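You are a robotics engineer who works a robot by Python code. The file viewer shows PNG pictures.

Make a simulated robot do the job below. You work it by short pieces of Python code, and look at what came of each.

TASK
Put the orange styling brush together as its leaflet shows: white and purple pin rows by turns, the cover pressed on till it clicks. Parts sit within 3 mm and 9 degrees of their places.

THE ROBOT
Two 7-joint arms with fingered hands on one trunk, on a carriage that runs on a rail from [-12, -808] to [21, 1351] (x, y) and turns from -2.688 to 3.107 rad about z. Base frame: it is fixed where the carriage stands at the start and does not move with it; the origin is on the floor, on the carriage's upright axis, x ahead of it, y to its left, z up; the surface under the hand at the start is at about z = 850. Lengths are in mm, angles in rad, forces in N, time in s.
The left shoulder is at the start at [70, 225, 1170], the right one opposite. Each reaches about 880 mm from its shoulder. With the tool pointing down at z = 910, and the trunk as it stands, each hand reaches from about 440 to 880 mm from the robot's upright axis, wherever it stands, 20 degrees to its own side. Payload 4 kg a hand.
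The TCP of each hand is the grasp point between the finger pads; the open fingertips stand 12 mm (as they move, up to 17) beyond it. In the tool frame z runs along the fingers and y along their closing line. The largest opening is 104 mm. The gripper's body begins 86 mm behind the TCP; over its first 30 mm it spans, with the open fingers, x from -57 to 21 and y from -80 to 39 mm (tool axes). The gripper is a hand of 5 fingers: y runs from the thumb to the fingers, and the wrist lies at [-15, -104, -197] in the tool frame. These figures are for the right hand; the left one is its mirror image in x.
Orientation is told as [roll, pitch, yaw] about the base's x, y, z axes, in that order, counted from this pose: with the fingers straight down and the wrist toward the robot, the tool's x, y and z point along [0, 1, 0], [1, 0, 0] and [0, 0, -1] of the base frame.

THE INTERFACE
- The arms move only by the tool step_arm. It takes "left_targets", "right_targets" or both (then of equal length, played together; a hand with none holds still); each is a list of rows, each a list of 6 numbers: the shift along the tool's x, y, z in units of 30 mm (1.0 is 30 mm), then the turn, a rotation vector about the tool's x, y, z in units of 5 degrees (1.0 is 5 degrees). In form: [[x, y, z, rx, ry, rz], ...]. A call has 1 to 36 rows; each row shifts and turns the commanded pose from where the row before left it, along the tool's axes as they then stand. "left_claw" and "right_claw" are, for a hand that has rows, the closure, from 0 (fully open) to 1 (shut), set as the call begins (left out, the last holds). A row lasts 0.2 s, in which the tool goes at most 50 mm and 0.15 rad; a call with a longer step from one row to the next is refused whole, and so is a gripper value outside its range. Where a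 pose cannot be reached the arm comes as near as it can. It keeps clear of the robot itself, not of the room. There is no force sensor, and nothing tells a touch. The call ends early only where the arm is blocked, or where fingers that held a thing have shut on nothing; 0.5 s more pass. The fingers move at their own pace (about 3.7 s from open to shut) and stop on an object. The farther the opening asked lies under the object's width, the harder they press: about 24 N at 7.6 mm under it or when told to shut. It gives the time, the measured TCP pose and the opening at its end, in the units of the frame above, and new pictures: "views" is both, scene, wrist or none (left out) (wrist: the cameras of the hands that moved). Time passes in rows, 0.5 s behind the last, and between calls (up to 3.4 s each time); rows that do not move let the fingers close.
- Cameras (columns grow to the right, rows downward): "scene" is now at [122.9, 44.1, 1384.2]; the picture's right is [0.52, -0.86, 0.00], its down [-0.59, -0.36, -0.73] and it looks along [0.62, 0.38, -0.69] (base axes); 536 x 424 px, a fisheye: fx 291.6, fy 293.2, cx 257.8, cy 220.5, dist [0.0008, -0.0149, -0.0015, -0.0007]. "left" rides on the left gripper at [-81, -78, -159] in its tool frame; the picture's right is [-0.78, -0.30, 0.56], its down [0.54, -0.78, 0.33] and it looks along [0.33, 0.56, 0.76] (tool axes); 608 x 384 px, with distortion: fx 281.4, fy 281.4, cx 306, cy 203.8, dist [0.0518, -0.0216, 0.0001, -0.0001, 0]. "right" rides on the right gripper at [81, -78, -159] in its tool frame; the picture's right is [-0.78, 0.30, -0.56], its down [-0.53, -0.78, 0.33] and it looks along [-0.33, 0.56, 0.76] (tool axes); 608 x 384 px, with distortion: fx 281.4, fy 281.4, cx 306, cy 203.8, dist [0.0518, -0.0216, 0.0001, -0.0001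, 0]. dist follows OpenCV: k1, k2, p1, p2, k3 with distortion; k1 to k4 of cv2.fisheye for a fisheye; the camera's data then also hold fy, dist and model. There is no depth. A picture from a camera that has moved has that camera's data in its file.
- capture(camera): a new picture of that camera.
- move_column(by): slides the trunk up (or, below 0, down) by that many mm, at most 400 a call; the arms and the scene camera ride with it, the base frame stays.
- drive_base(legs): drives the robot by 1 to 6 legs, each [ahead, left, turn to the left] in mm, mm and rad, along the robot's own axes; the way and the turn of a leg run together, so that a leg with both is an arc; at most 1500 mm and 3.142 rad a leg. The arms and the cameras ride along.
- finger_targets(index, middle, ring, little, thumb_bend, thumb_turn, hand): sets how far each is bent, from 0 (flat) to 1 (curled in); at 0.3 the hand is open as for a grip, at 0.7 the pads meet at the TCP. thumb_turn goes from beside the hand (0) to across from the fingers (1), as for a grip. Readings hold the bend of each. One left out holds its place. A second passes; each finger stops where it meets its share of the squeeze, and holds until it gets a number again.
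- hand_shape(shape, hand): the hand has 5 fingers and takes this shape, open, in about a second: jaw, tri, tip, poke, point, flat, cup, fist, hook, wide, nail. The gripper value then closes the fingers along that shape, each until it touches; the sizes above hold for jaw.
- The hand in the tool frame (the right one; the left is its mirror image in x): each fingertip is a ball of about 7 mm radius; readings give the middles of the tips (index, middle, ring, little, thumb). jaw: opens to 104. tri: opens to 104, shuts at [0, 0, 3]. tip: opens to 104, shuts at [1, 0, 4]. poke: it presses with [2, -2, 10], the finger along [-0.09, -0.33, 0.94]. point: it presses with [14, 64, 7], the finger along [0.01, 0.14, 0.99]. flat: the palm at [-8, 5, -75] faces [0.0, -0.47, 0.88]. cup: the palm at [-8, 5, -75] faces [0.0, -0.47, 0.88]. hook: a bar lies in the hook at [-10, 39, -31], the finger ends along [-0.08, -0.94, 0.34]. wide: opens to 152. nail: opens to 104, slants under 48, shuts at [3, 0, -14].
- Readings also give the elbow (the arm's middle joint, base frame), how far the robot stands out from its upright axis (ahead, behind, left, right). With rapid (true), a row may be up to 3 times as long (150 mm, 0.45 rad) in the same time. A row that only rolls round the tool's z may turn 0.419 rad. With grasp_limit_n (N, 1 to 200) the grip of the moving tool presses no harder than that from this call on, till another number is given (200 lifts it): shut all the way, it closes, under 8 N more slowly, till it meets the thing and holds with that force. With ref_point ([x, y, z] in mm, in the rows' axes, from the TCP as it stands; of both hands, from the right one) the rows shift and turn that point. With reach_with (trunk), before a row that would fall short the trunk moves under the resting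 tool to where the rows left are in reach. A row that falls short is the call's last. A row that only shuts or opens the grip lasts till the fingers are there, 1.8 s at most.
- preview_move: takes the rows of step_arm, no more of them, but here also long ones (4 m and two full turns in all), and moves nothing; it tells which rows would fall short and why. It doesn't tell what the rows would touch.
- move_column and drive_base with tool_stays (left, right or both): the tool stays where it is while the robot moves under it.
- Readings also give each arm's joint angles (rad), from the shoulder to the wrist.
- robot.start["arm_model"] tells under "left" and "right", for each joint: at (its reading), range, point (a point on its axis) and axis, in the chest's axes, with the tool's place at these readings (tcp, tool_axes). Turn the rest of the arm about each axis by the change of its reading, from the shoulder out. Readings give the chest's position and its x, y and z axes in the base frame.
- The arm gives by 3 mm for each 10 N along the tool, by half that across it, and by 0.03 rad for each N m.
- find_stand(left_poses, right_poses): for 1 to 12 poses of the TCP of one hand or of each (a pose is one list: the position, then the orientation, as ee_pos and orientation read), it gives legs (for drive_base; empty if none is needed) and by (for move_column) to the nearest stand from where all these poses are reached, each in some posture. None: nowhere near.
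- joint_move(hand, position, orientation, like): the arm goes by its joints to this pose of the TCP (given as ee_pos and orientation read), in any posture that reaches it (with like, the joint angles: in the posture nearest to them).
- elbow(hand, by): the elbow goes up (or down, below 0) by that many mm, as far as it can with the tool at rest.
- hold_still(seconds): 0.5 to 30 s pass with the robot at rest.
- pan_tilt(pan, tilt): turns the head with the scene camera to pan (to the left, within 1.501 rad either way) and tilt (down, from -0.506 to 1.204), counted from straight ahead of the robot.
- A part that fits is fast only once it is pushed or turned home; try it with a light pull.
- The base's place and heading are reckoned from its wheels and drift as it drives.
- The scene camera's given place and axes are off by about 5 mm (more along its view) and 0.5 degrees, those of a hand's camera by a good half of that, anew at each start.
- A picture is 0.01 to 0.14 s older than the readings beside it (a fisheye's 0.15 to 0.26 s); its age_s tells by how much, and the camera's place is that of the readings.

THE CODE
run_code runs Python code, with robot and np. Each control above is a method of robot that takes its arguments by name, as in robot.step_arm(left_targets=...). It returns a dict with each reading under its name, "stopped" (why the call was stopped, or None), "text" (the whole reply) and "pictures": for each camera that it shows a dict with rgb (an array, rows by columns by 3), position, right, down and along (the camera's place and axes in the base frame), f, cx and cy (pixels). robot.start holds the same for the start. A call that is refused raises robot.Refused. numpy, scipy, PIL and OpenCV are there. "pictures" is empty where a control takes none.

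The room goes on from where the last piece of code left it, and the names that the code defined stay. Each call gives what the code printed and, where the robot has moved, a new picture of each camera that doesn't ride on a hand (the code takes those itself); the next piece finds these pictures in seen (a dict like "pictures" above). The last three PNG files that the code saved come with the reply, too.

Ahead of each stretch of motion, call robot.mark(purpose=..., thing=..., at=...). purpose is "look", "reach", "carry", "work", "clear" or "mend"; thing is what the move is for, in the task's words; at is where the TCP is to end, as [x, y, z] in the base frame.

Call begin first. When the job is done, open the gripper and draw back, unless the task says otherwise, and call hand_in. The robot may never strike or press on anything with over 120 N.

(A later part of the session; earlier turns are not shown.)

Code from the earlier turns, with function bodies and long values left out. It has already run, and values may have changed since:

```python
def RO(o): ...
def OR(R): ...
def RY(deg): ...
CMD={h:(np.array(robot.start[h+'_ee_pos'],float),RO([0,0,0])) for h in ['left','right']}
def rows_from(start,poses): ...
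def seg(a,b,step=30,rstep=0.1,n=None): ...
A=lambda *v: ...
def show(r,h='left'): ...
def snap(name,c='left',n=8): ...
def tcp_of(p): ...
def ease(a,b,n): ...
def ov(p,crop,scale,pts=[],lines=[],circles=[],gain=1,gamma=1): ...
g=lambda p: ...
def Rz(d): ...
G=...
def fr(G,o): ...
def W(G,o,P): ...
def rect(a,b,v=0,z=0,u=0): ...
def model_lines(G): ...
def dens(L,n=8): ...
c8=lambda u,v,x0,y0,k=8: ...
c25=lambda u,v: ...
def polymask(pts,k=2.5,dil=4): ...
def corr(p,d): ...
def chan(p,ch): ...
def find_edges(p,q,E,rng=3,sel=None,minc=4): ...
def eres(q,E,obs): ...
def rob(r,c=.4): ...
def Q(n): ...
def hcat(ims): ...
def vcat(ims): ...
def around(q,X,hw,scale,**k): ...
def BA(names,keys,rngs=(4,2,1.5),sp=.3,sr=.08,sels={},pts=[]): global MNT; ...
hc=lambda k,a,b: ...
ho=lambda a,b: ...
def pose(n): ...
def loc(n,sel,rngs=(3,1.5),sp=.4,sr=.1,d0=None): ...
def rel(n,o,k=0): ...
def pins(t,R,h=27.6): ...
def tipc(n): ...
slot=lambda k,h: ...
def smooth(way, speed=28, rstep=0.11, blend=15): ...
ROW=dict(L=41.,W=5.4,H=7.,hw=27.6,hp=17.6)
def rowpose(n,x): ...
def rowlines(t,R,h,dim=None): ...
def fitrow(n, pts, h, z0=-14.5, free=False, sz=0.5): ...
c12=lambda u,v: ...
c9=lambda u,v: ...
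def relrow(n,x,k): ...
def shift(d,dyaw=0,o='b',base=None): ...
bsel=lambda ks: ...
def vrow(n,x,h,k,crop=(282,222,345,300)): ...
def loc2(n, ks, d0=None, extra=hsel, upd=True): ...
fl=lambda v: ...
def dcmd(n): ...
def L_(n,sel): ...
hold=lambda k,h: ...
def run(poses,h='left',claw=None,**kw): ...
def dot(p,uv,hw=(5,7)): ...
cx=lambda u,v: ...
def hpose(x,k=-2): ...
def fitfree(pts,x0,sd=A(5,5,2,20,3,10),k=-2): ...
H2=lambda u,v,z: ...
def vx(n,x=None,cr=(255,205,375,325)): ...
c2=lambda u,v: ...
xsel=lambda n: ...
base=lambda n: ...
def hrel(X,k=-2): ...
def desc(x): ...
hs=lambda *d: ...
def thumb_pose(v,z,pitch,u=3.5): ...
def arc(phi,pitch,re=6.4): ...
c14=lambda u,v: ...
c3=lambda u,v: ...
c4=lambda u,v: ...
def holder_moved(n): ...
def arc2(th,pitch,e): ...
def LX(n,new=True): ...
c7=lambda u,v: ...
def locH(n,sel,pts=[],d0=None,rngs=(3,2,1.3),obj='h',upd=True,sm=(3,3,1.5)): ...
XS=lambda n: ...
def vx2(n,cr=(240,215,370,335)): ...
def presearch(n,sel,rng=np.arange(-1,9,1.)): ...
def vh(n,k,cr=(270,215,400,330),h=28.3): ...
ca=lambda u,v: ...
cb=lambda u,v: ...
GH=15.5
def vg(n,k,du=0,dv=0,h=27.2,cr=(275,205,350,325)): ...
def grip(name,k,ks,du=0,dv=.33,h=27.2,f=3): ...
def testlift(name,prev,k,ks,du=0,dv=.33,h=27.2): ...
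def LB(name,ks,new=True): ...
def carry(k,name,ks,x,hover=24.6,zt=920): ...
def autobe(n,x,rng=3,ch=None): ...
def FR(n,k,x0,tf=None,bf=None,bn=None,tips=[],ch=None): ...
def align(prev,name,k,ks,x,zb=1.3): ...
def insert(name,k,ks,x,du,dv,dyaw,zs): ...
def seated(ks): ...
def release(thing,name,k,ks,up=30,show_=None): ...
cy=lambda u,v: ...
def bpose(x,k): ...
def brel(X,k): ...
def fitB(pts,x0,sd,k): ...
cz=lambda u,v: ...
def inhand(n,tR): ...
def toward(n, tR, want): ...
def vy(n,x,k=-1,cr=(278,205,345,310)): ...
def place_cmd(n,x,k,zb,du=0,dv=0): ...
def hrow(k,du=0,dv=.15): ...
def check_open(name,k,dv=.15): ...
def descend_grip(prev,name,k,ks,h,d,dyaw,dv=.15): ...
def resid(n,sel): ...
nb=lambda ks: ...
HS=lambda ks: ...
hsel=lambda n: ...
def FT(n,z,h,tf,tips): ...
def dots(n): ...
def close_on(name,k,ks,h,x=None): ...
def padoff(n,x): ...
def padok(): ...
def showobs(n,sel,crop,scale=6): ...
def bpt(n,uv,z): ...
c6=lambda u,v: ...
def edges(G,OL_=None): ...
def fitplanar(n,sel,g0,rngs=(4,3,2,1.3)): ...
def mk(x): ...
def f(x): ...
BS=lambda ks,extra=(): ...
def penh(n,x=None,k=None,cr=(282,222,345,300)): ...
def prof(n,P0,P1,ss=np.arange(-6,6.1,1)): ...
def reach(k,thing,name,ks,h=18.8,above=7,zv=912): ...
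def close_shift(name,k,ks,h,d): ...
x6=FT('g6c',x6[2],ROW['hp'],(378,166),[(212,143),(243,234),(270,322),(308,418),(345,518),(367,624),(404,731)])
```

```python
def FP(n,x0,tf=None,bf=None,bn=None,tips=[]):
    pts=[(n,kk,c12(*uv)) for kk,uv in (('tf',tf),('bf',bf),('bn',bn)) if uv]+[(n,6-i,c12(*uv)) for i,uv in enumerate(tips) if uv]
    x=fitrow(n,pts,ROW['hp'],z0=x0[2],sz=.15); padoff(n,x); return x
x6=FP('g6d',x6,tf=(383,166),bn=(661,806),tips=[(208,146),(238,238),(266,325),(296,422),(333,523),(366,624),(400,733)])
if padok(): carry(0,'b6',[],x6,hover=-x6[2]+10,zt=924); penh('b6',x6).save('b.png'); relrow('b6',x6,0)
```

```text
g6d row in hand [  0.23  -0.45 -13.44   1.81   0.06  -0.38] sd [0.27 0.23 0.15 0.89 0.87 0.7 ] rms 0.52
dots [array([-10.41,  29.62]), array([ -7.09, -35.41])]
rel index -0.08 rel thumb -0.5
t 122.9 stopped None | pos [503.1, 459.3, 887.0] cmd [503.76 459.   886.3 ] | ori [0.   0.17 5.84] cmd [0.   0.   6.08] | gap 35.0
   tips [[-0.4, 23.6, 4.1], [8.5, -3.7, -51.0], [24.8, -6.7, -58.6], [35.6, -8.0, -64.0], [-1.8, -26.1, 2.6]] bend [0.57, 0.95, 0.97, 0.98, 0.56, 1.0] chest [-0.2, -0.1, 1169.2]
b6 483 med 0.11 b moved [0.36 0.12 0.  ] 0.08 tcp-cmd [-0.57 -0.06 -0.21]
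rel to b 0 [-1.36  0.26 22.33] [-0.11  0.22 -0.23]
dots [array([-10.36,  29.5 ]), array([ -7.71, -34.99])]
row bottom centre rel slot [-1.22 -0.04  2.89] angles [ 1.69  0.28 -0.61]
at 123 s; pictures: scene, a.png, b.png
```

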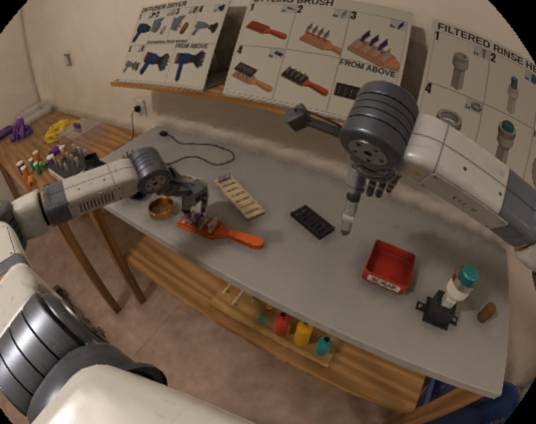

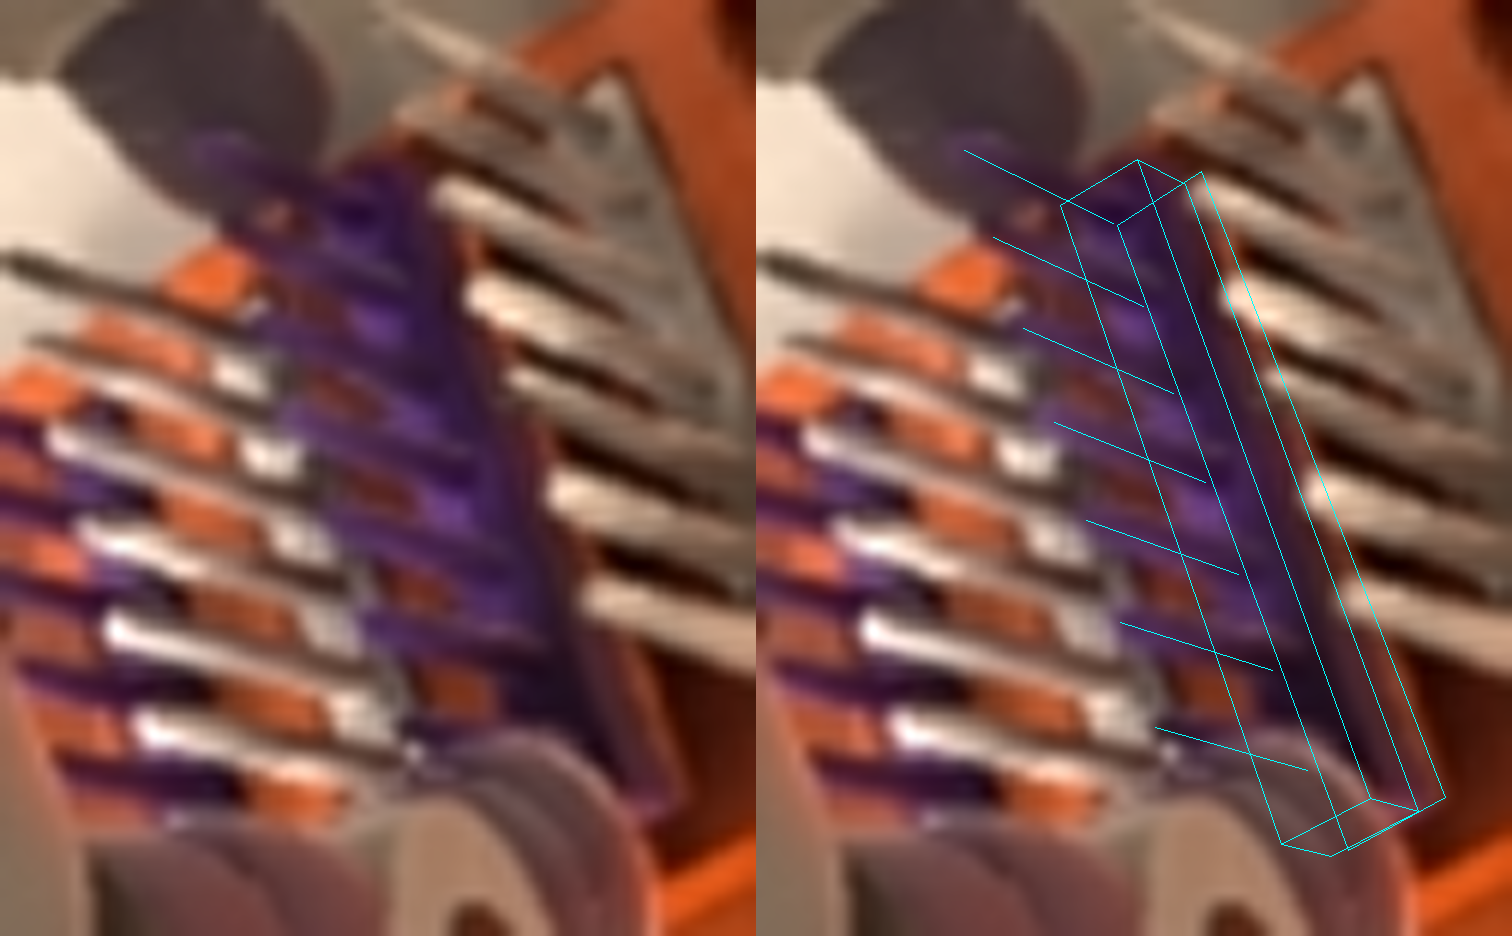

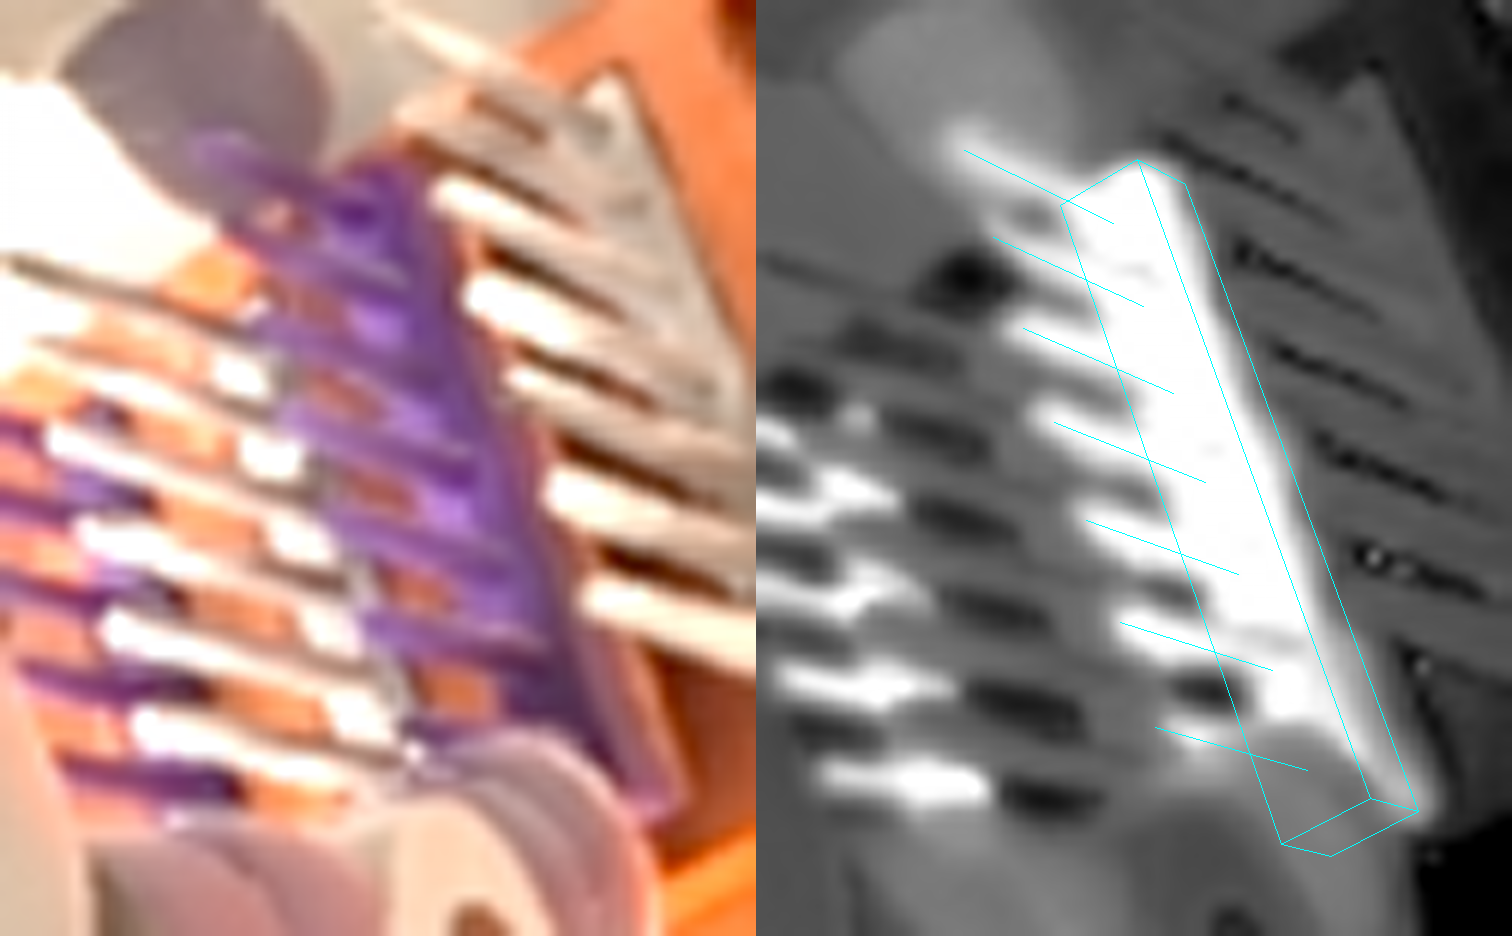

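```python
x6=FP('b6',x6,tf=(388,161),bn=(675,803),tips=[(210,146),(240,234),(268,325),(298,419),(340,517),(378,619),(420,724)])
c,e=relrow('b6',x6,0)
insert('b6b',0,[],x6,-c[0]*.8,-c[1]*.6,-e[2],(-.8,-1.6)); penh('b6b',x6).save('b.png')
```

```text
b6 row in hand [  0.13  -1.05 -13.44   1.44   0.19   0.6 ] sd [0.19 0.22 0.15 0.93 0.69 0.6 ] rms 0.49
dots [array([-10.36,  29.5 ]), array([ -7.71, -34.99])]
rel index -0.34 rel thumb -0.74
row bottom centre rel slot [-1.33 -0.68  2.89] angles [1.33 0.41 0.37]
t 123.5 stopped None | pos [504.8, 460.4, 886.3] cmd [504.77 459.51 884.7 ] | ori [0.   0.17 5.96] cmd [0.   0.   5.71] | gap 35.0
   tips [[-0.4, 23.6, 4.1], [8.5, -3.7, -51.0], [24.8, -6.7, -58.6], [35.6, -8.0, -64.0], [-1.8, -26.1, 2.6]] bend [0.57, 0.95, 0.97, 0.98, 0.56, 1.0] chest [-0.1, -0.0, 1169.2]
b6b 497 med 0.1 b moved [0.13 0.   0.  ] -0.07 tcp-cmd [0.06 0.52 0.47]
dots [array([-10.35,  29.48]), array([ -7.72, -35.01])]
row bottom centre rel slot [0.3  0.24 1.97] angles [1.32 0.36 0.43]
at 124 s; pictures: scene, a.png, b.png
```

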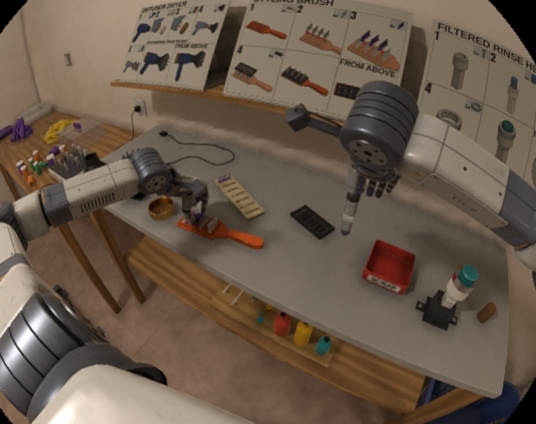

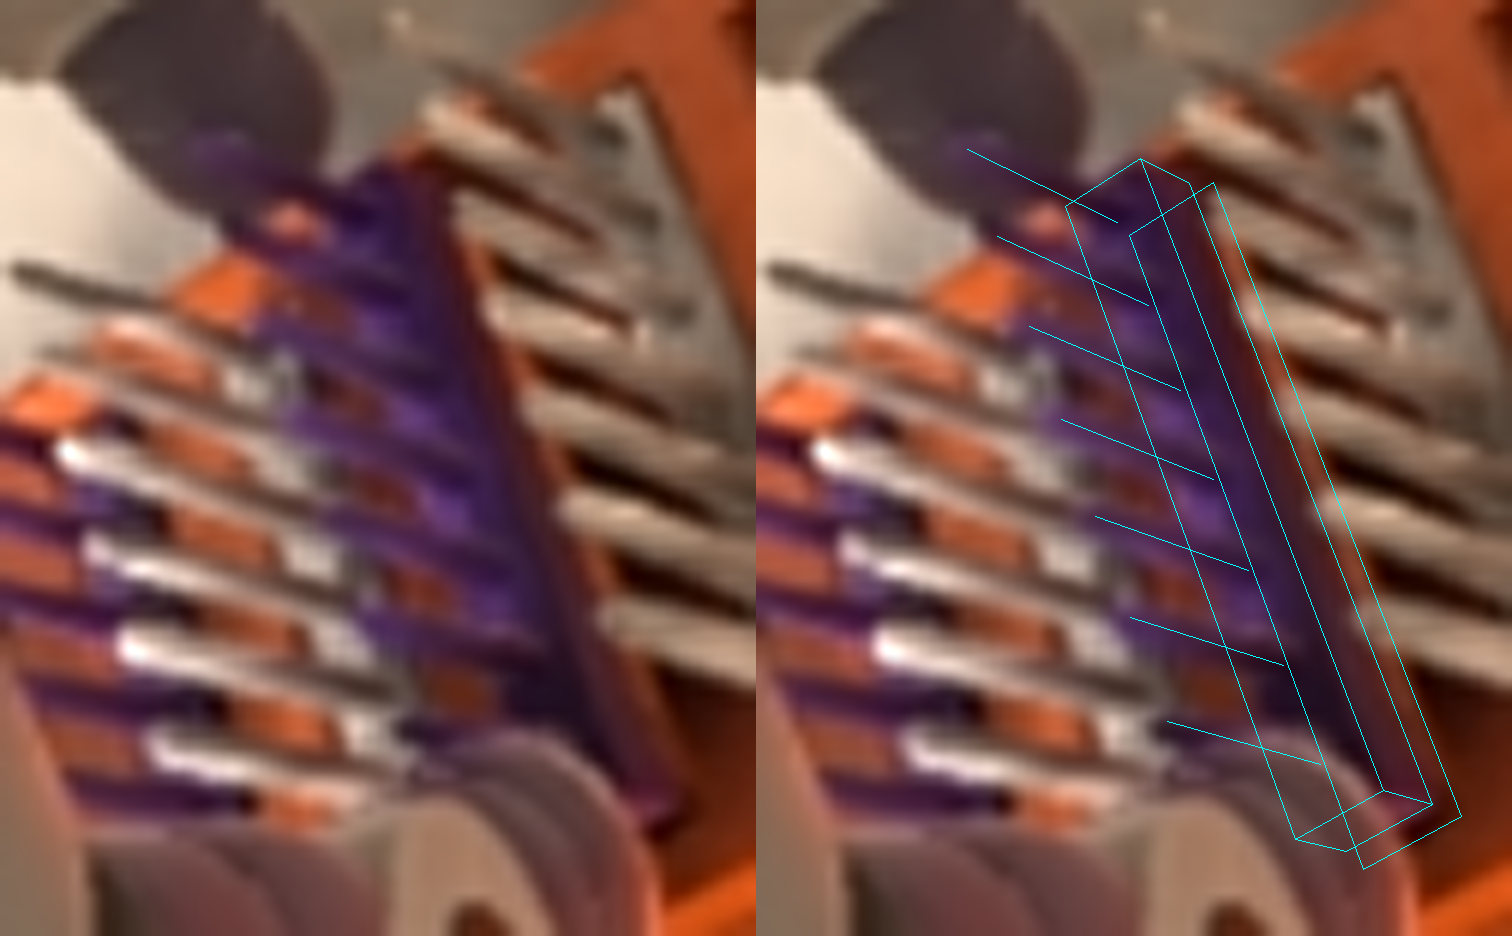

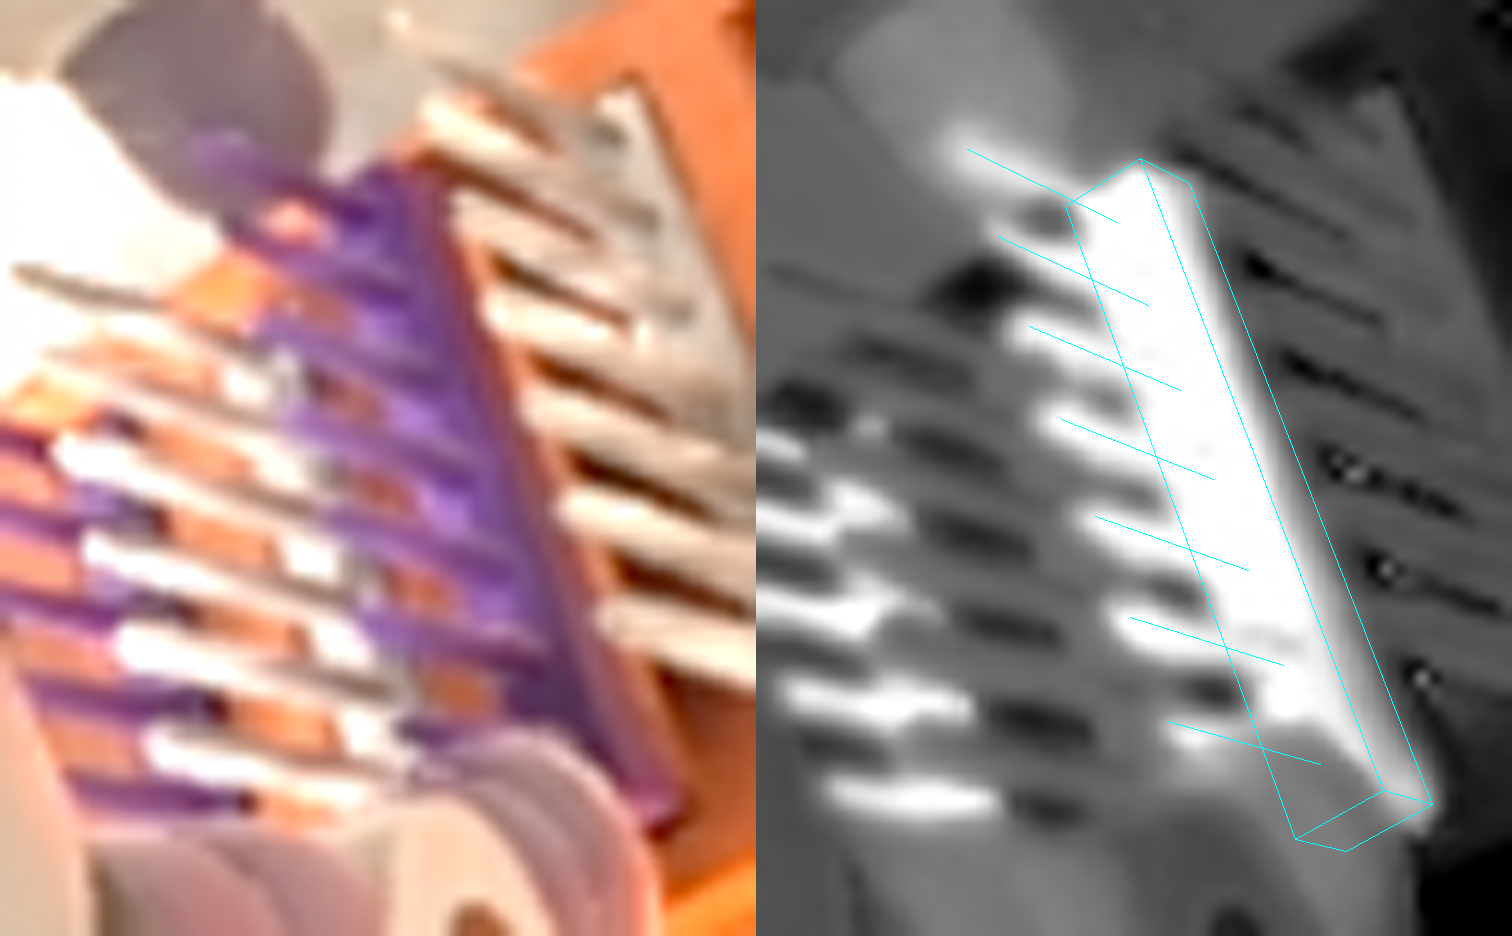

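```python
insert('b6c',0,[],x6,-.15,-.1,-.25,(-1.2,-2.5))
```

```text
t 124.2 stopped None | pos [504.2, 460.2, 883.2] cmd [504.63 459.4  882.2 ] | ori [0.06 0.11 5.5 ] cmd [0.   0.   5.46] | gap 35.0
   tips [[-0.4, 23.6, 4.1], [8.5, -3.7, -51.0], [24.8, -6.7, -58.6], [35.6, -8.0, -64.0], [-1.8, -26.1, 2.6]] bend [0.57, 0.95, 0.97, 0.98, 0.56, 1.0] chest [-0.1, -0.1, 1169.2]
b6c 490 med 0.1 b moved [-0.01 -0.01  0.  ] 0.02 tcp-cmd [0.2  0.61 0.23]
dots [array([-10.38,  29.45]), array([ -7.71, -35.01])]
row bottom centre rel slot [ 0.3   0.24 -0.77] angles [ 1.39  0.36 -0.11]
at 124 s; pictures: scene, a.png
```

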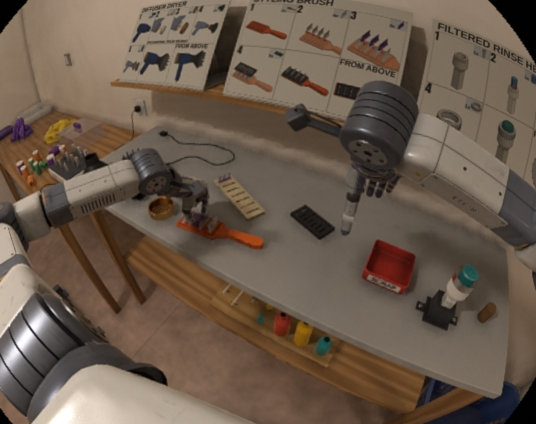

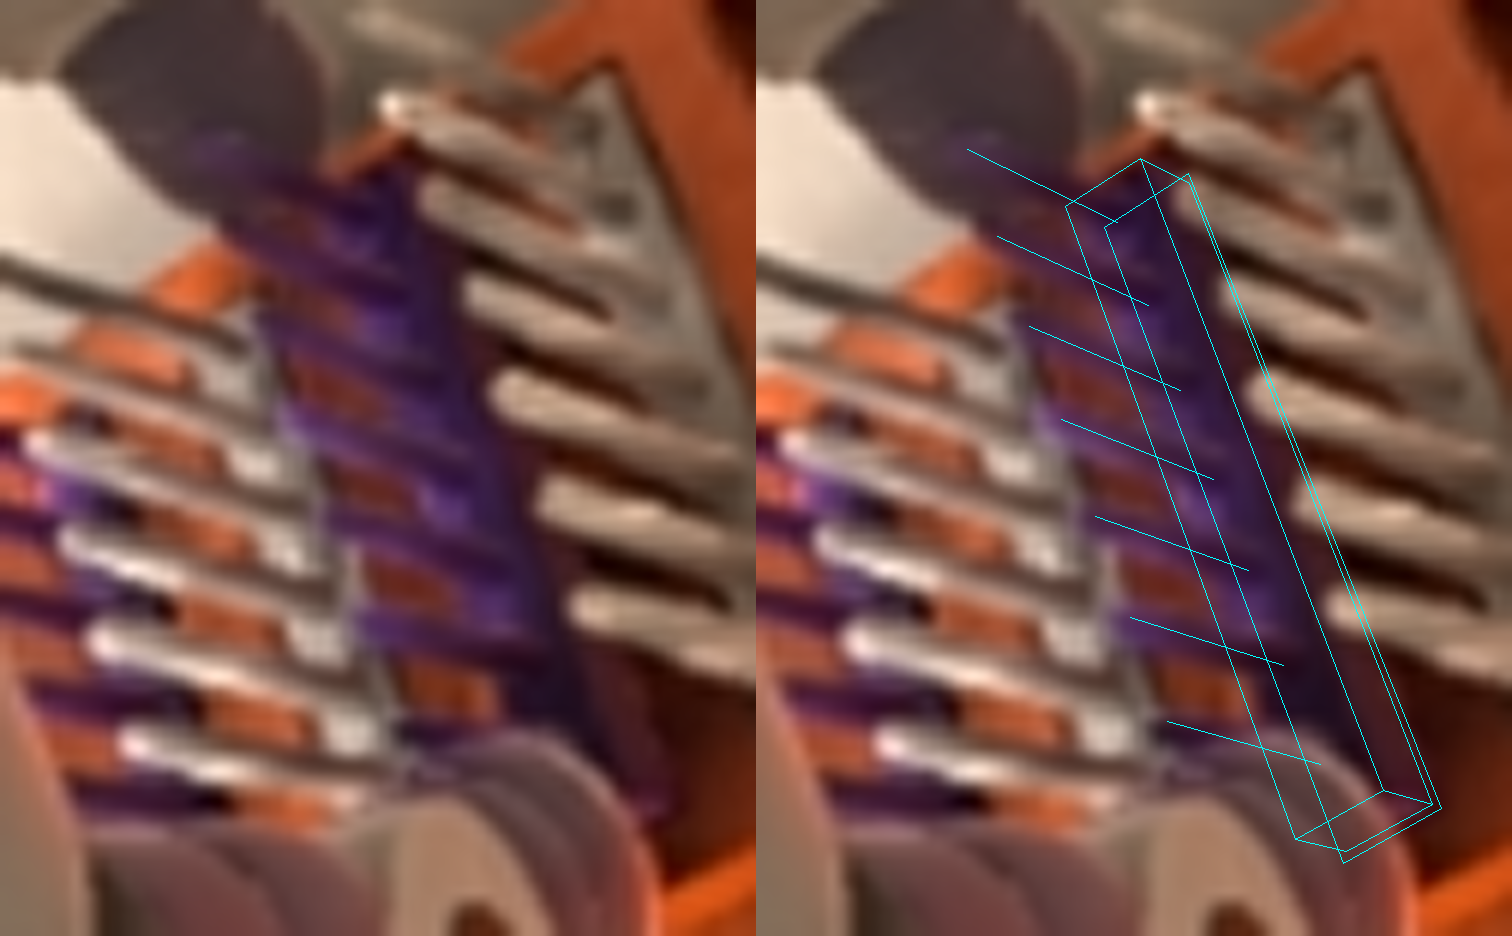

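```python
robot.mark(purpose='work',thing='second purple pin row',at=fl(shift([0,0,-5.5])[0]))
insert('b6d',0,[],x6,-.1,0,0,(-.8,-2.2,-4,-5.4))
```

```text
t 125.3 stopped None | pos [503.8, 460.4, 878.1] cmd [504.53 459.39 876.8 ] | ori [0.06 0.11 5.56] cmd [0.   0.   5.46] | gap 34.9
   tips [[-0.4, 23.6, 4.1], [8.5, -3.7, -51.0], [24.8, -6.7, -58.6], [35.6, -8.0, -64.0], [-1.8, -26.1, 2.6]] bend [0.57, 0.95, 0.97, 0.98, 0.56, 1.0] chest [-0.1, -0.1, 1169.2]
b6d 500 med 0.1 b moved [-0.09 -0.02  0.  ] 0.05 tcp-cmd [0.36 0.61 0.15]
dots [array([-10.38,  29.48]), array([ -7.72, -35.01])]
row bottom centre rel slot [ 0.47  0.22 -6.25] angles [ 1.33  0.32 -0.1 ]
at 125 s; pictures: scene, a.png
```

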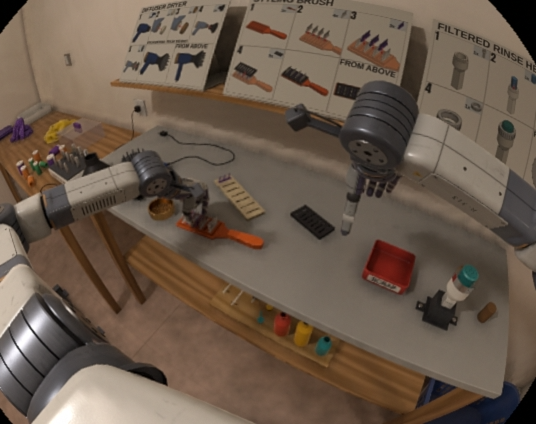

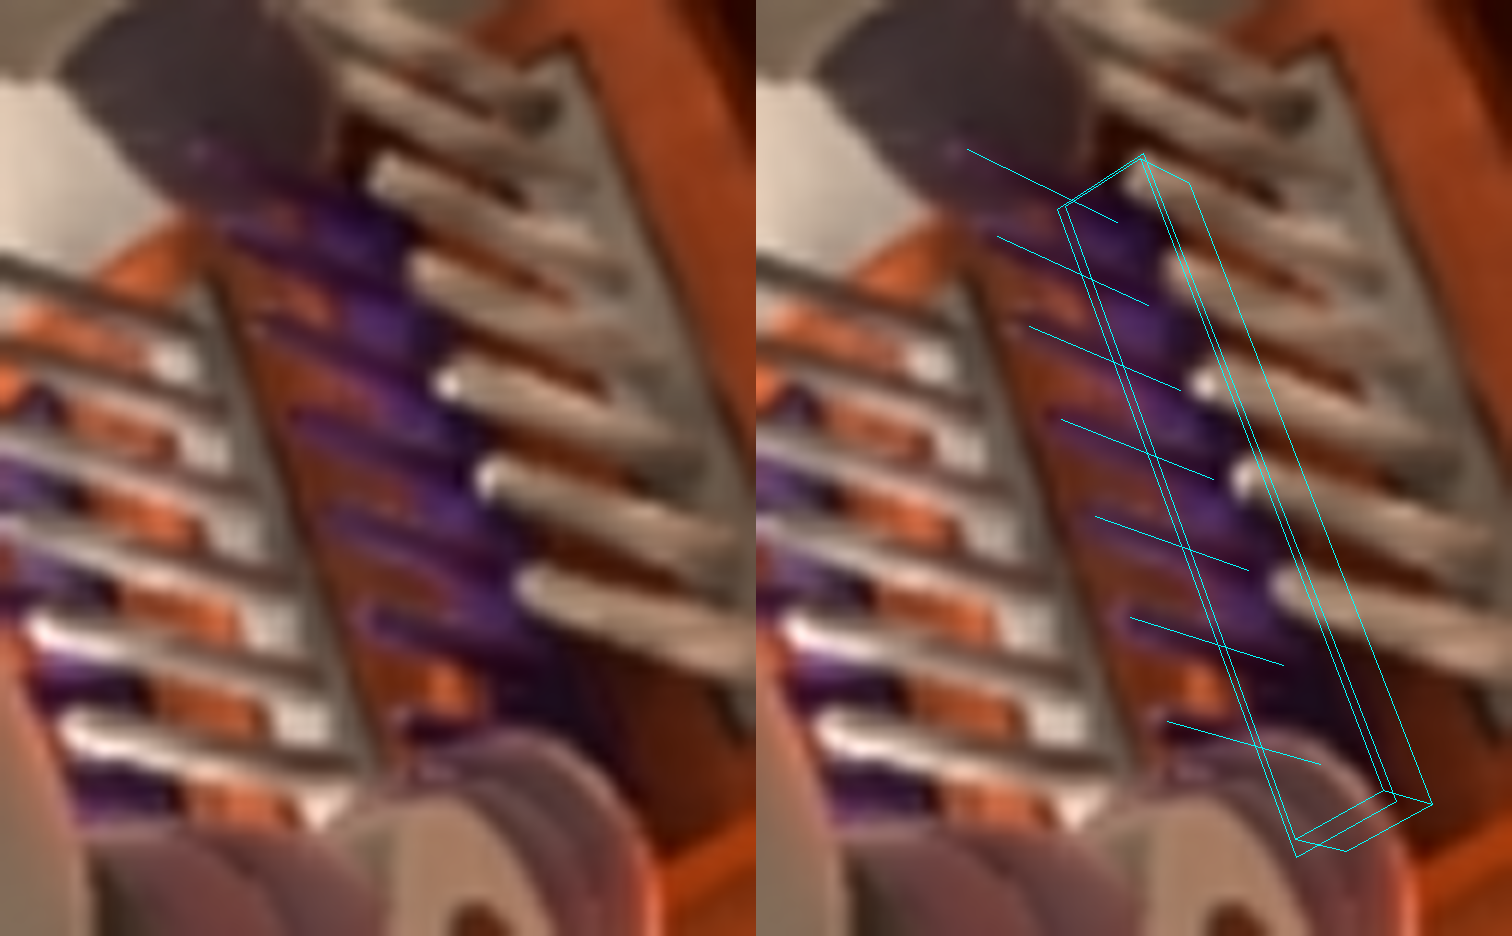

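```python
release('second purple pin row','r6',0,[],show_=[0,-1,1])
def reach(k,thing,name,ks,h=18.8,above=7,zv=912):
    RH=RY(G['hyaw']-.8); tg=hold(k,GH+above)-A(.3,.3,.7)
    robot.mark(purpose='reach',thing=thing,at=fl(hold(k,GH)))
    run(smooth([CMD['left'],(A(tg[0],tg[1],zv),RH),(tg,RH)],blend=16))
    snap(name); locH(name,HS(ks),sm=(.4,.4,.2)); rel(name,'h',k); check_open(name,k,.25); vg(name,k,0,.25,h).save('a.png')
reach(3,'third purple pin row','h7',[-3,-2,-1,0,1,2])
```

```text
t 126.7 stopped None | pos [503.8, 460.4, 878.2] cmd [504.53 459.39 877.3 ] | ori [0.06 0.11 5.56] cmd [0.   0.   5.46] | gap 52.3
   tips [[-1.0, 32.9, 3.8], [8.6, -4.7, -47.4], [24.9, -6.8, -55.2], [36.7, -8.0, -62.1], [-1.2, -33.5, 3.3]] bend [0.5, 0.93, 0.95, 0.96, 0.5, 1.0] chest [-0.1, -0.1, 1169.2]
t 127.9 stopped None | pos [504.3, 460.5, 907.4] cmd [504.53 459.39 907.3 ] | ori [0.06 0.11 5.56] cmd [0.   0.   5.46] | gap 52.4
   tips [[-1.0, 32.9, 3.8], [8.6, -4.7, -47.4], [25.0, -7.2, -55.2], [36.7, -8.0, -62.1], [-1.2, -33.5, 3.3]] bend [0.5, 0.93, 0.95, 0.96, 0.5, 1.0] chest [-0.1, -0.1, 1169.2]
r6 471 med 0.11 b moved [-0.03 -0.12  0.  ] -0.02 tcp-cmd [0.12 0.24 0.01]
t 130.6 stopped None | pos [689.8, 511.5, 882.0] cmd [690.5  511.4  882.29] | ori [  0.06   0.52 -27.96] cmd [  0.    0.  -28.1] | gap 52.4
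   tips [[-1.0, 32.9, 3.8], [8.6, -4.7, -47.4], [25.0, -7.2, -55.2], [36.7, -8.0, -62.1], [-1.2, -33.5, 3.3]] bend [0.5, 0.93, 0.95, 0.96, 0.5, 1.0] chest [0.1, -0.1, 1169.2]
h7 477 med 0.34 h moved [ 0.23 -0.14  0.  ] 0.03 tcp-cmd [-0.34  1.01  0.76]
rel to h 3 [-1.07  0.48 22.56] [-0.2   0.26 -0.87]
row in hand [  1.17  -0.14 -20.65   0.2   -0.27   0.86]
dots [array([-10.29,  37.06]), array([ -7.29, -41.45])]
row rel index 0.84 rel thumb -0.09
at 131 s; pictures: scene, b.png, a.png
```

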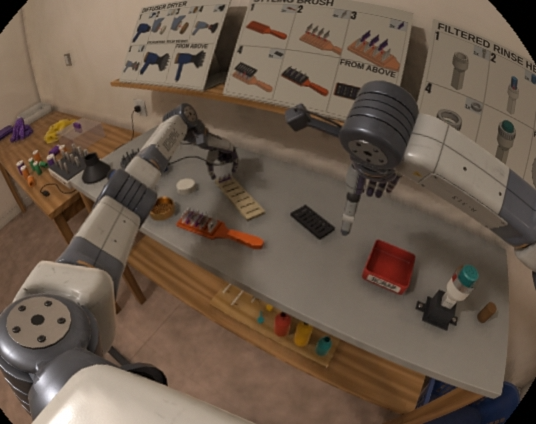

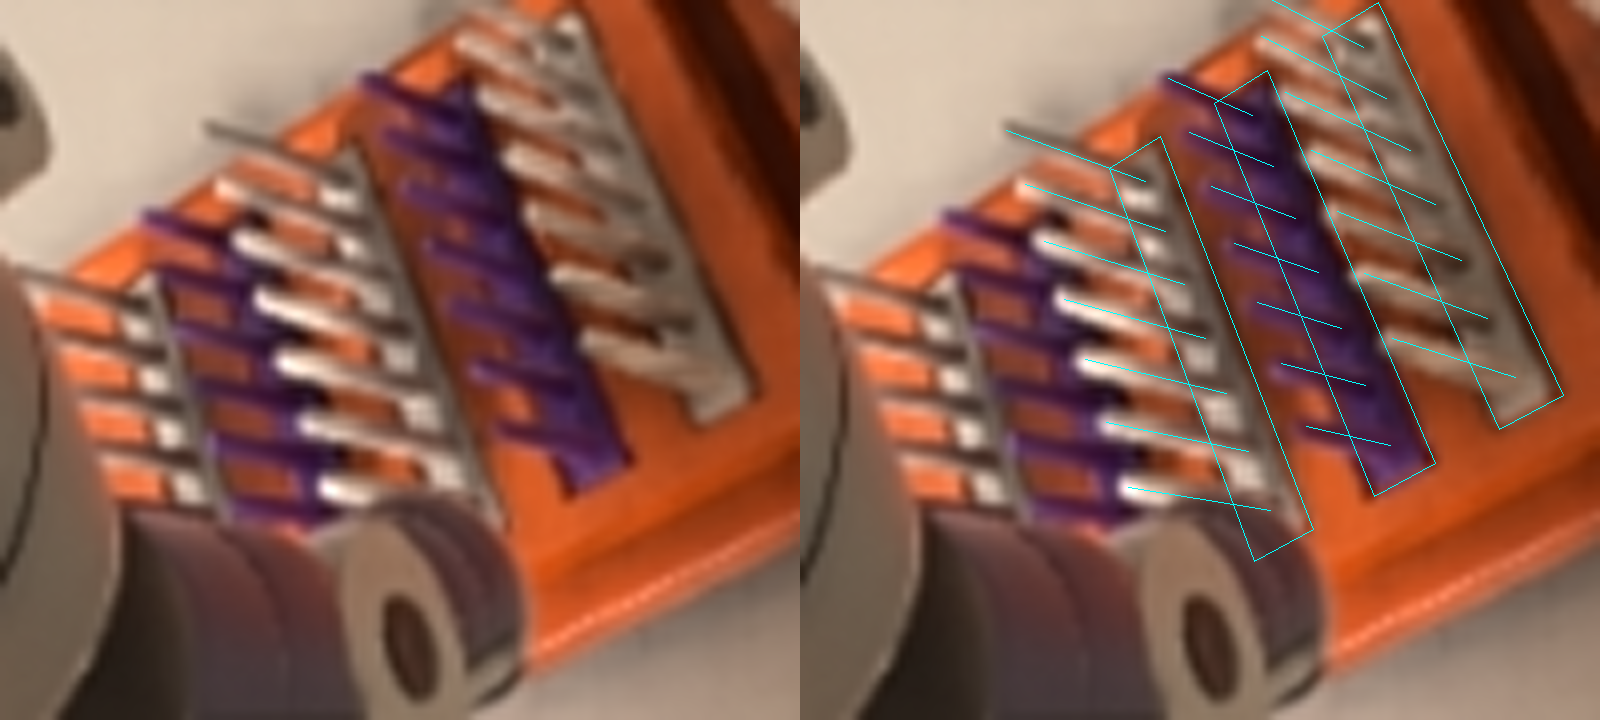

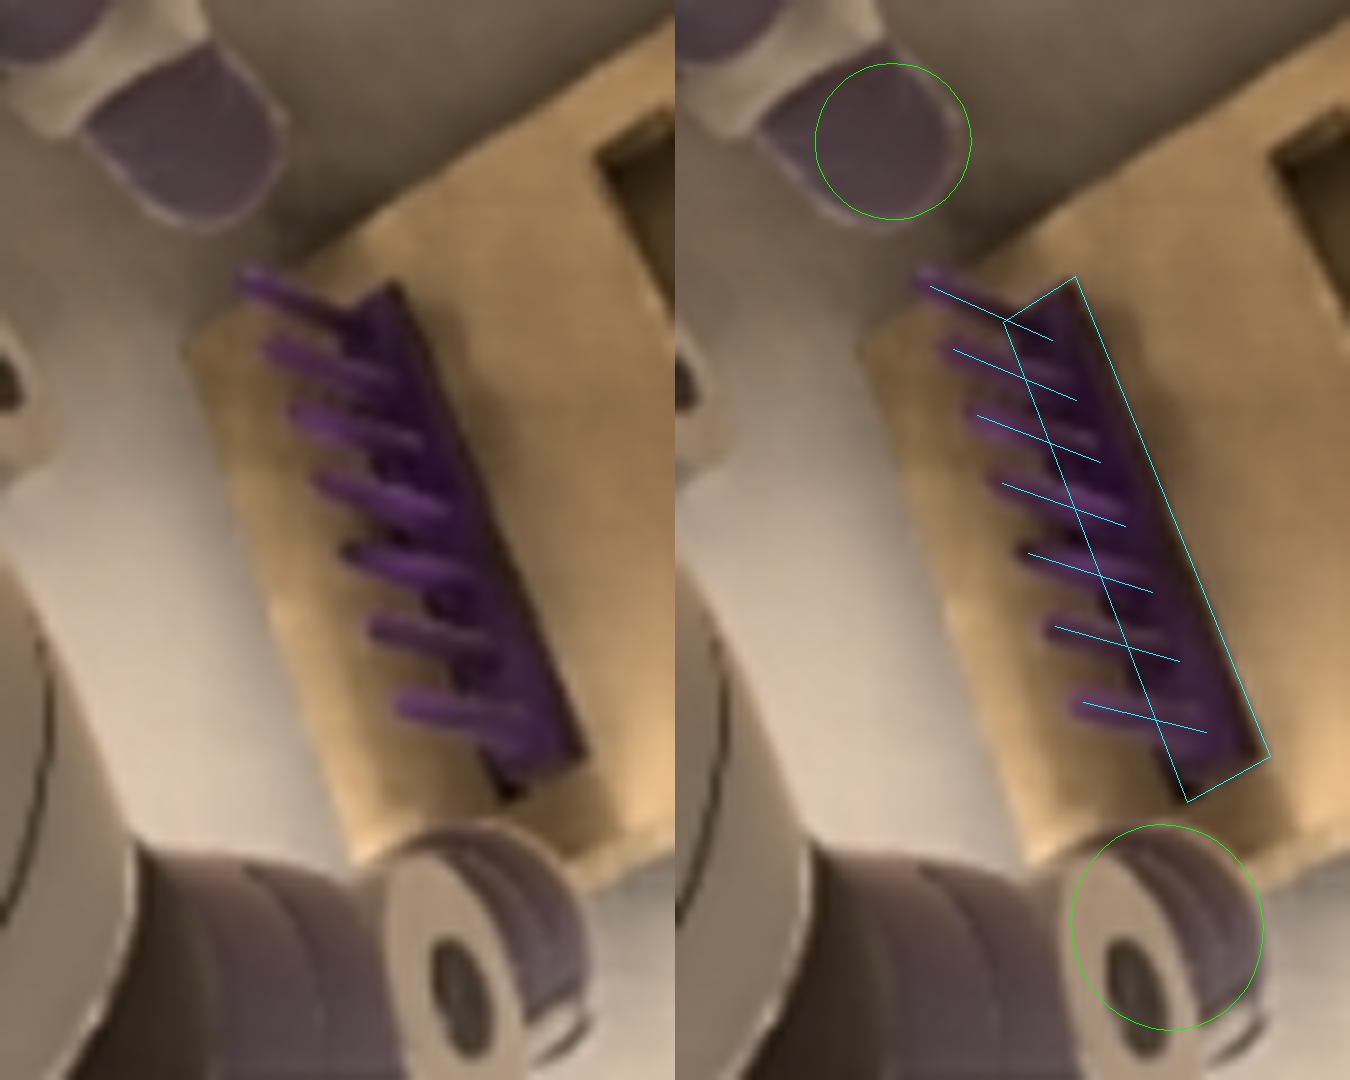

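```python
x7=descend_grip('h7','g7',3,[-3,-2,-1,0,1,2],ROW['hp'],(.7,.05,-7),.15,dv=.25)
```

```text
t 131.5 stopped None | pos [690.8, 513.0, 875.7] cmd [691.14 511.13 875.29] | ori [  0.06   0.4  -27.96] cmd [  0.     0.   -27.95] | gap 52.4
   tips [[-1.0, 32.9, 3.8], [8.6, -4.7, -47.4], [25.0, -7.2, -55.2], [36.7, -8.0, -62.1], [-1.2, -33.5, 3.3]] bend [0.5, 0.93, 0.95, 0.96, 0.5, 1.0] chest [-0.1, -0.1, 1169.2]
g7 482 med 0.34 h moved [ 0.05 -0.04  0.  ] 0.05 tcp-cmd [0.02 0.58 0.6 ]
row in hand [ -0.09  -0.07 -13.5    0.14  -0.32   0.79]
dots [array([-10.29,  37.12]), array([ -7.3 , -41.46])]
row rel index 0.89 rel thumb 0.02
not closing
at 132 s; pictures: scene, a.png
```

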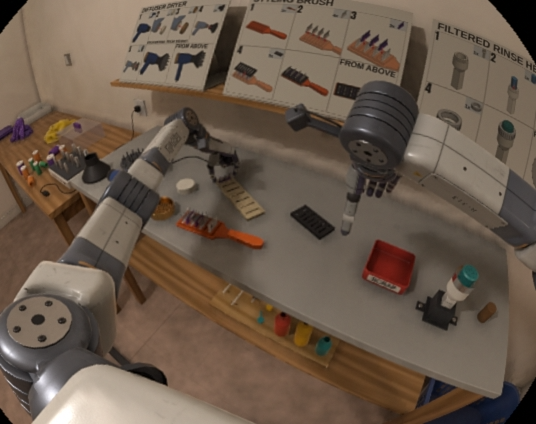

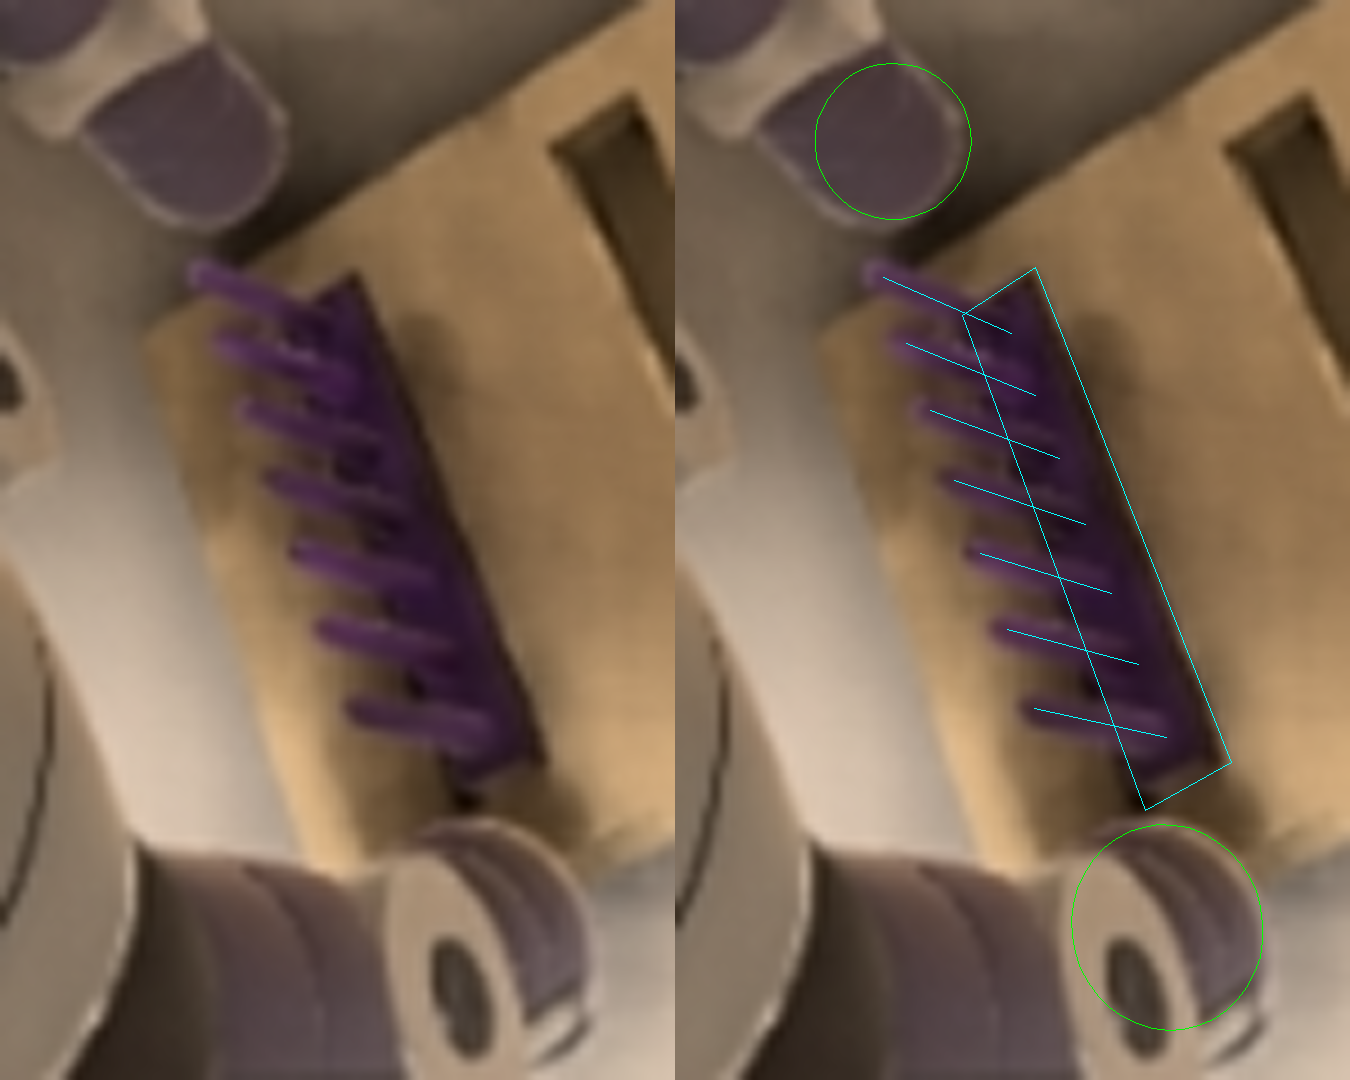

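```python
x7=close_on('g7c',3,[-3,-2,-1,0,1,2],ROW['hp'],x7)
```

```text
t 133.0 stopped None | pos [690.6, 512.7, 875.5] cmd [691.14 511.13 875.29] | ori [  0.    0.4 -27.9] cmd [  0.     0.   -27.95] | gap 36.7
   tips [[0.1, 23.3, 3.7], [8.5, -4.4, -49.9], [23.7, -7.5, -57.5], [36.0, -8.1, -63.6], [0.0, -26.4, 2.9]] bend [0.57, 0.95, 0.97, 0.98, 0.55, 1.0] chest [-0.1, -0.1, 1169.2]
g7c 475 med 0.32 h moved [ 0.11 -0.12  0.  ] 0.01 tcp-cmd [-0.08  1.25  1.15]
dots [array([-10.05,  29.49]), array([ -6.91, -35.49])]
at 133 s; pictures: scene, a.png
```

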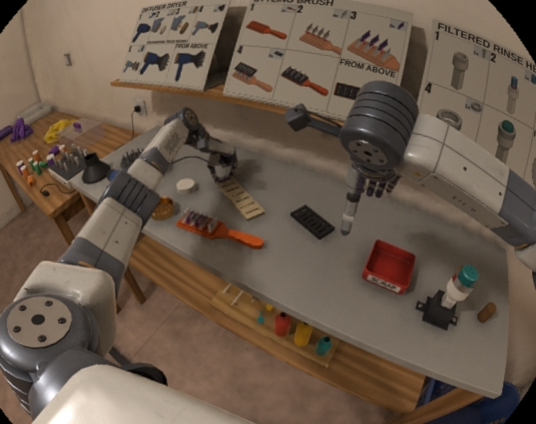

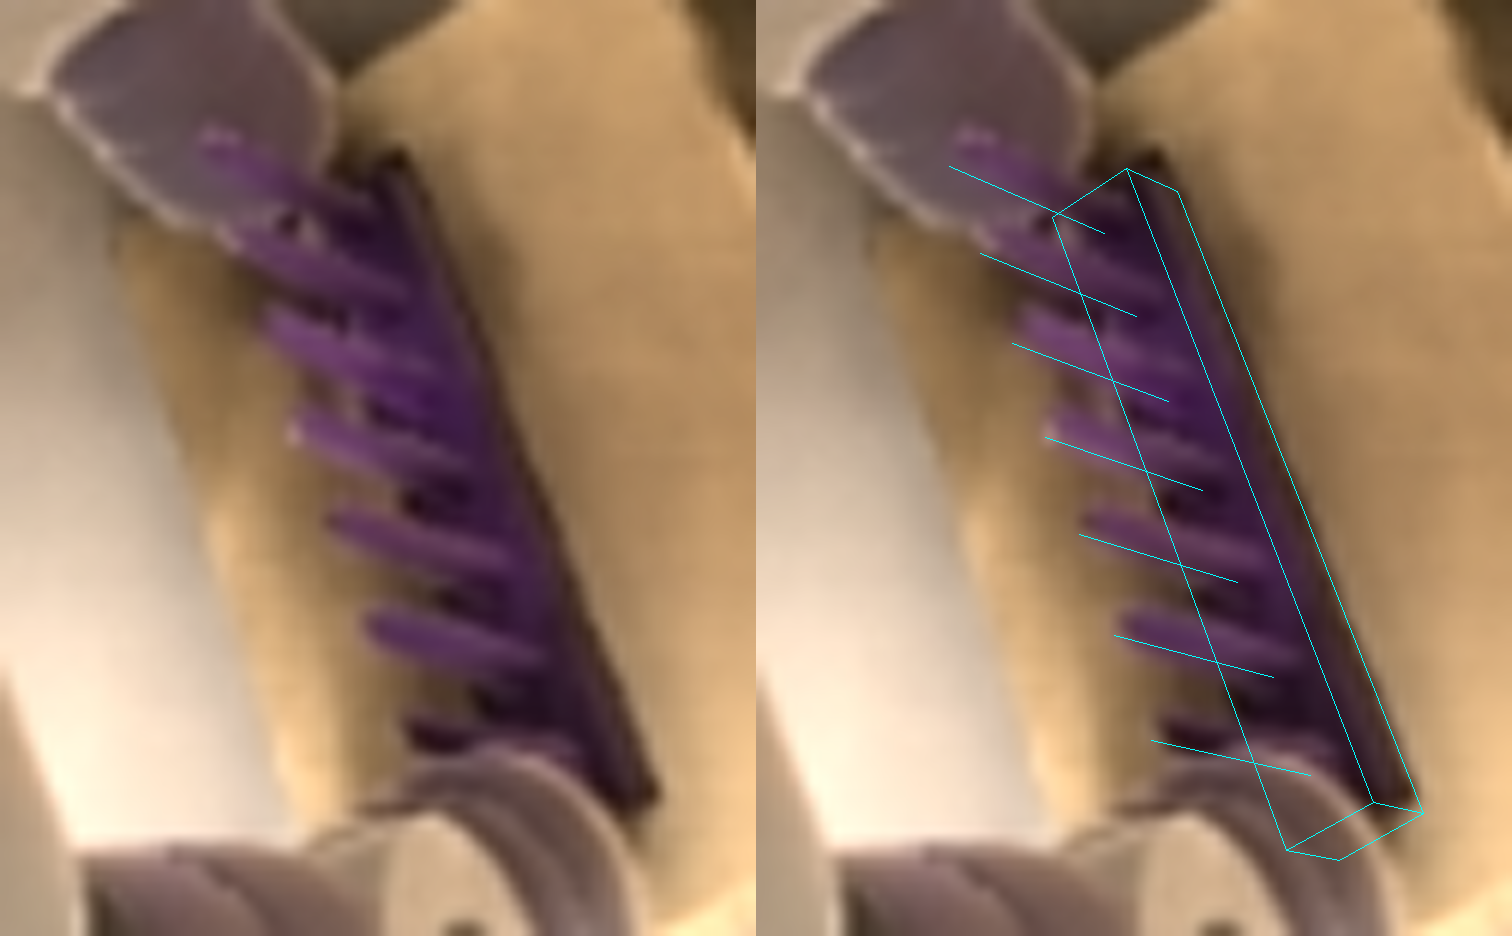

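```python
xx=inhand('g7c',hrow(3,dv=.25))
x7=FT('g7c',xx[2],ROW['hp'],(392,168),[(218,143),(245,237),(282,328),(310,427),(345,522),(380,627),(420,734)])
print(padok()); penh('g7c',x7).save('a.png')
```

```text
row in hand [  0.41  -0.74 -14.05   0.1   -0.28   0.77]
g7c row in hand [ -0.12  -0.73 -14.05   2.38   0.24  -0.02] sd [0.24 0.49 0.1  1.78 0.72 1.03] rms 0.54
dots [array([-10.05,  29.49]), array([ -6.91, -35.49])]
rel index -0.73 rel thumb -1.21
False
at 133 s; pictures: a.png
```

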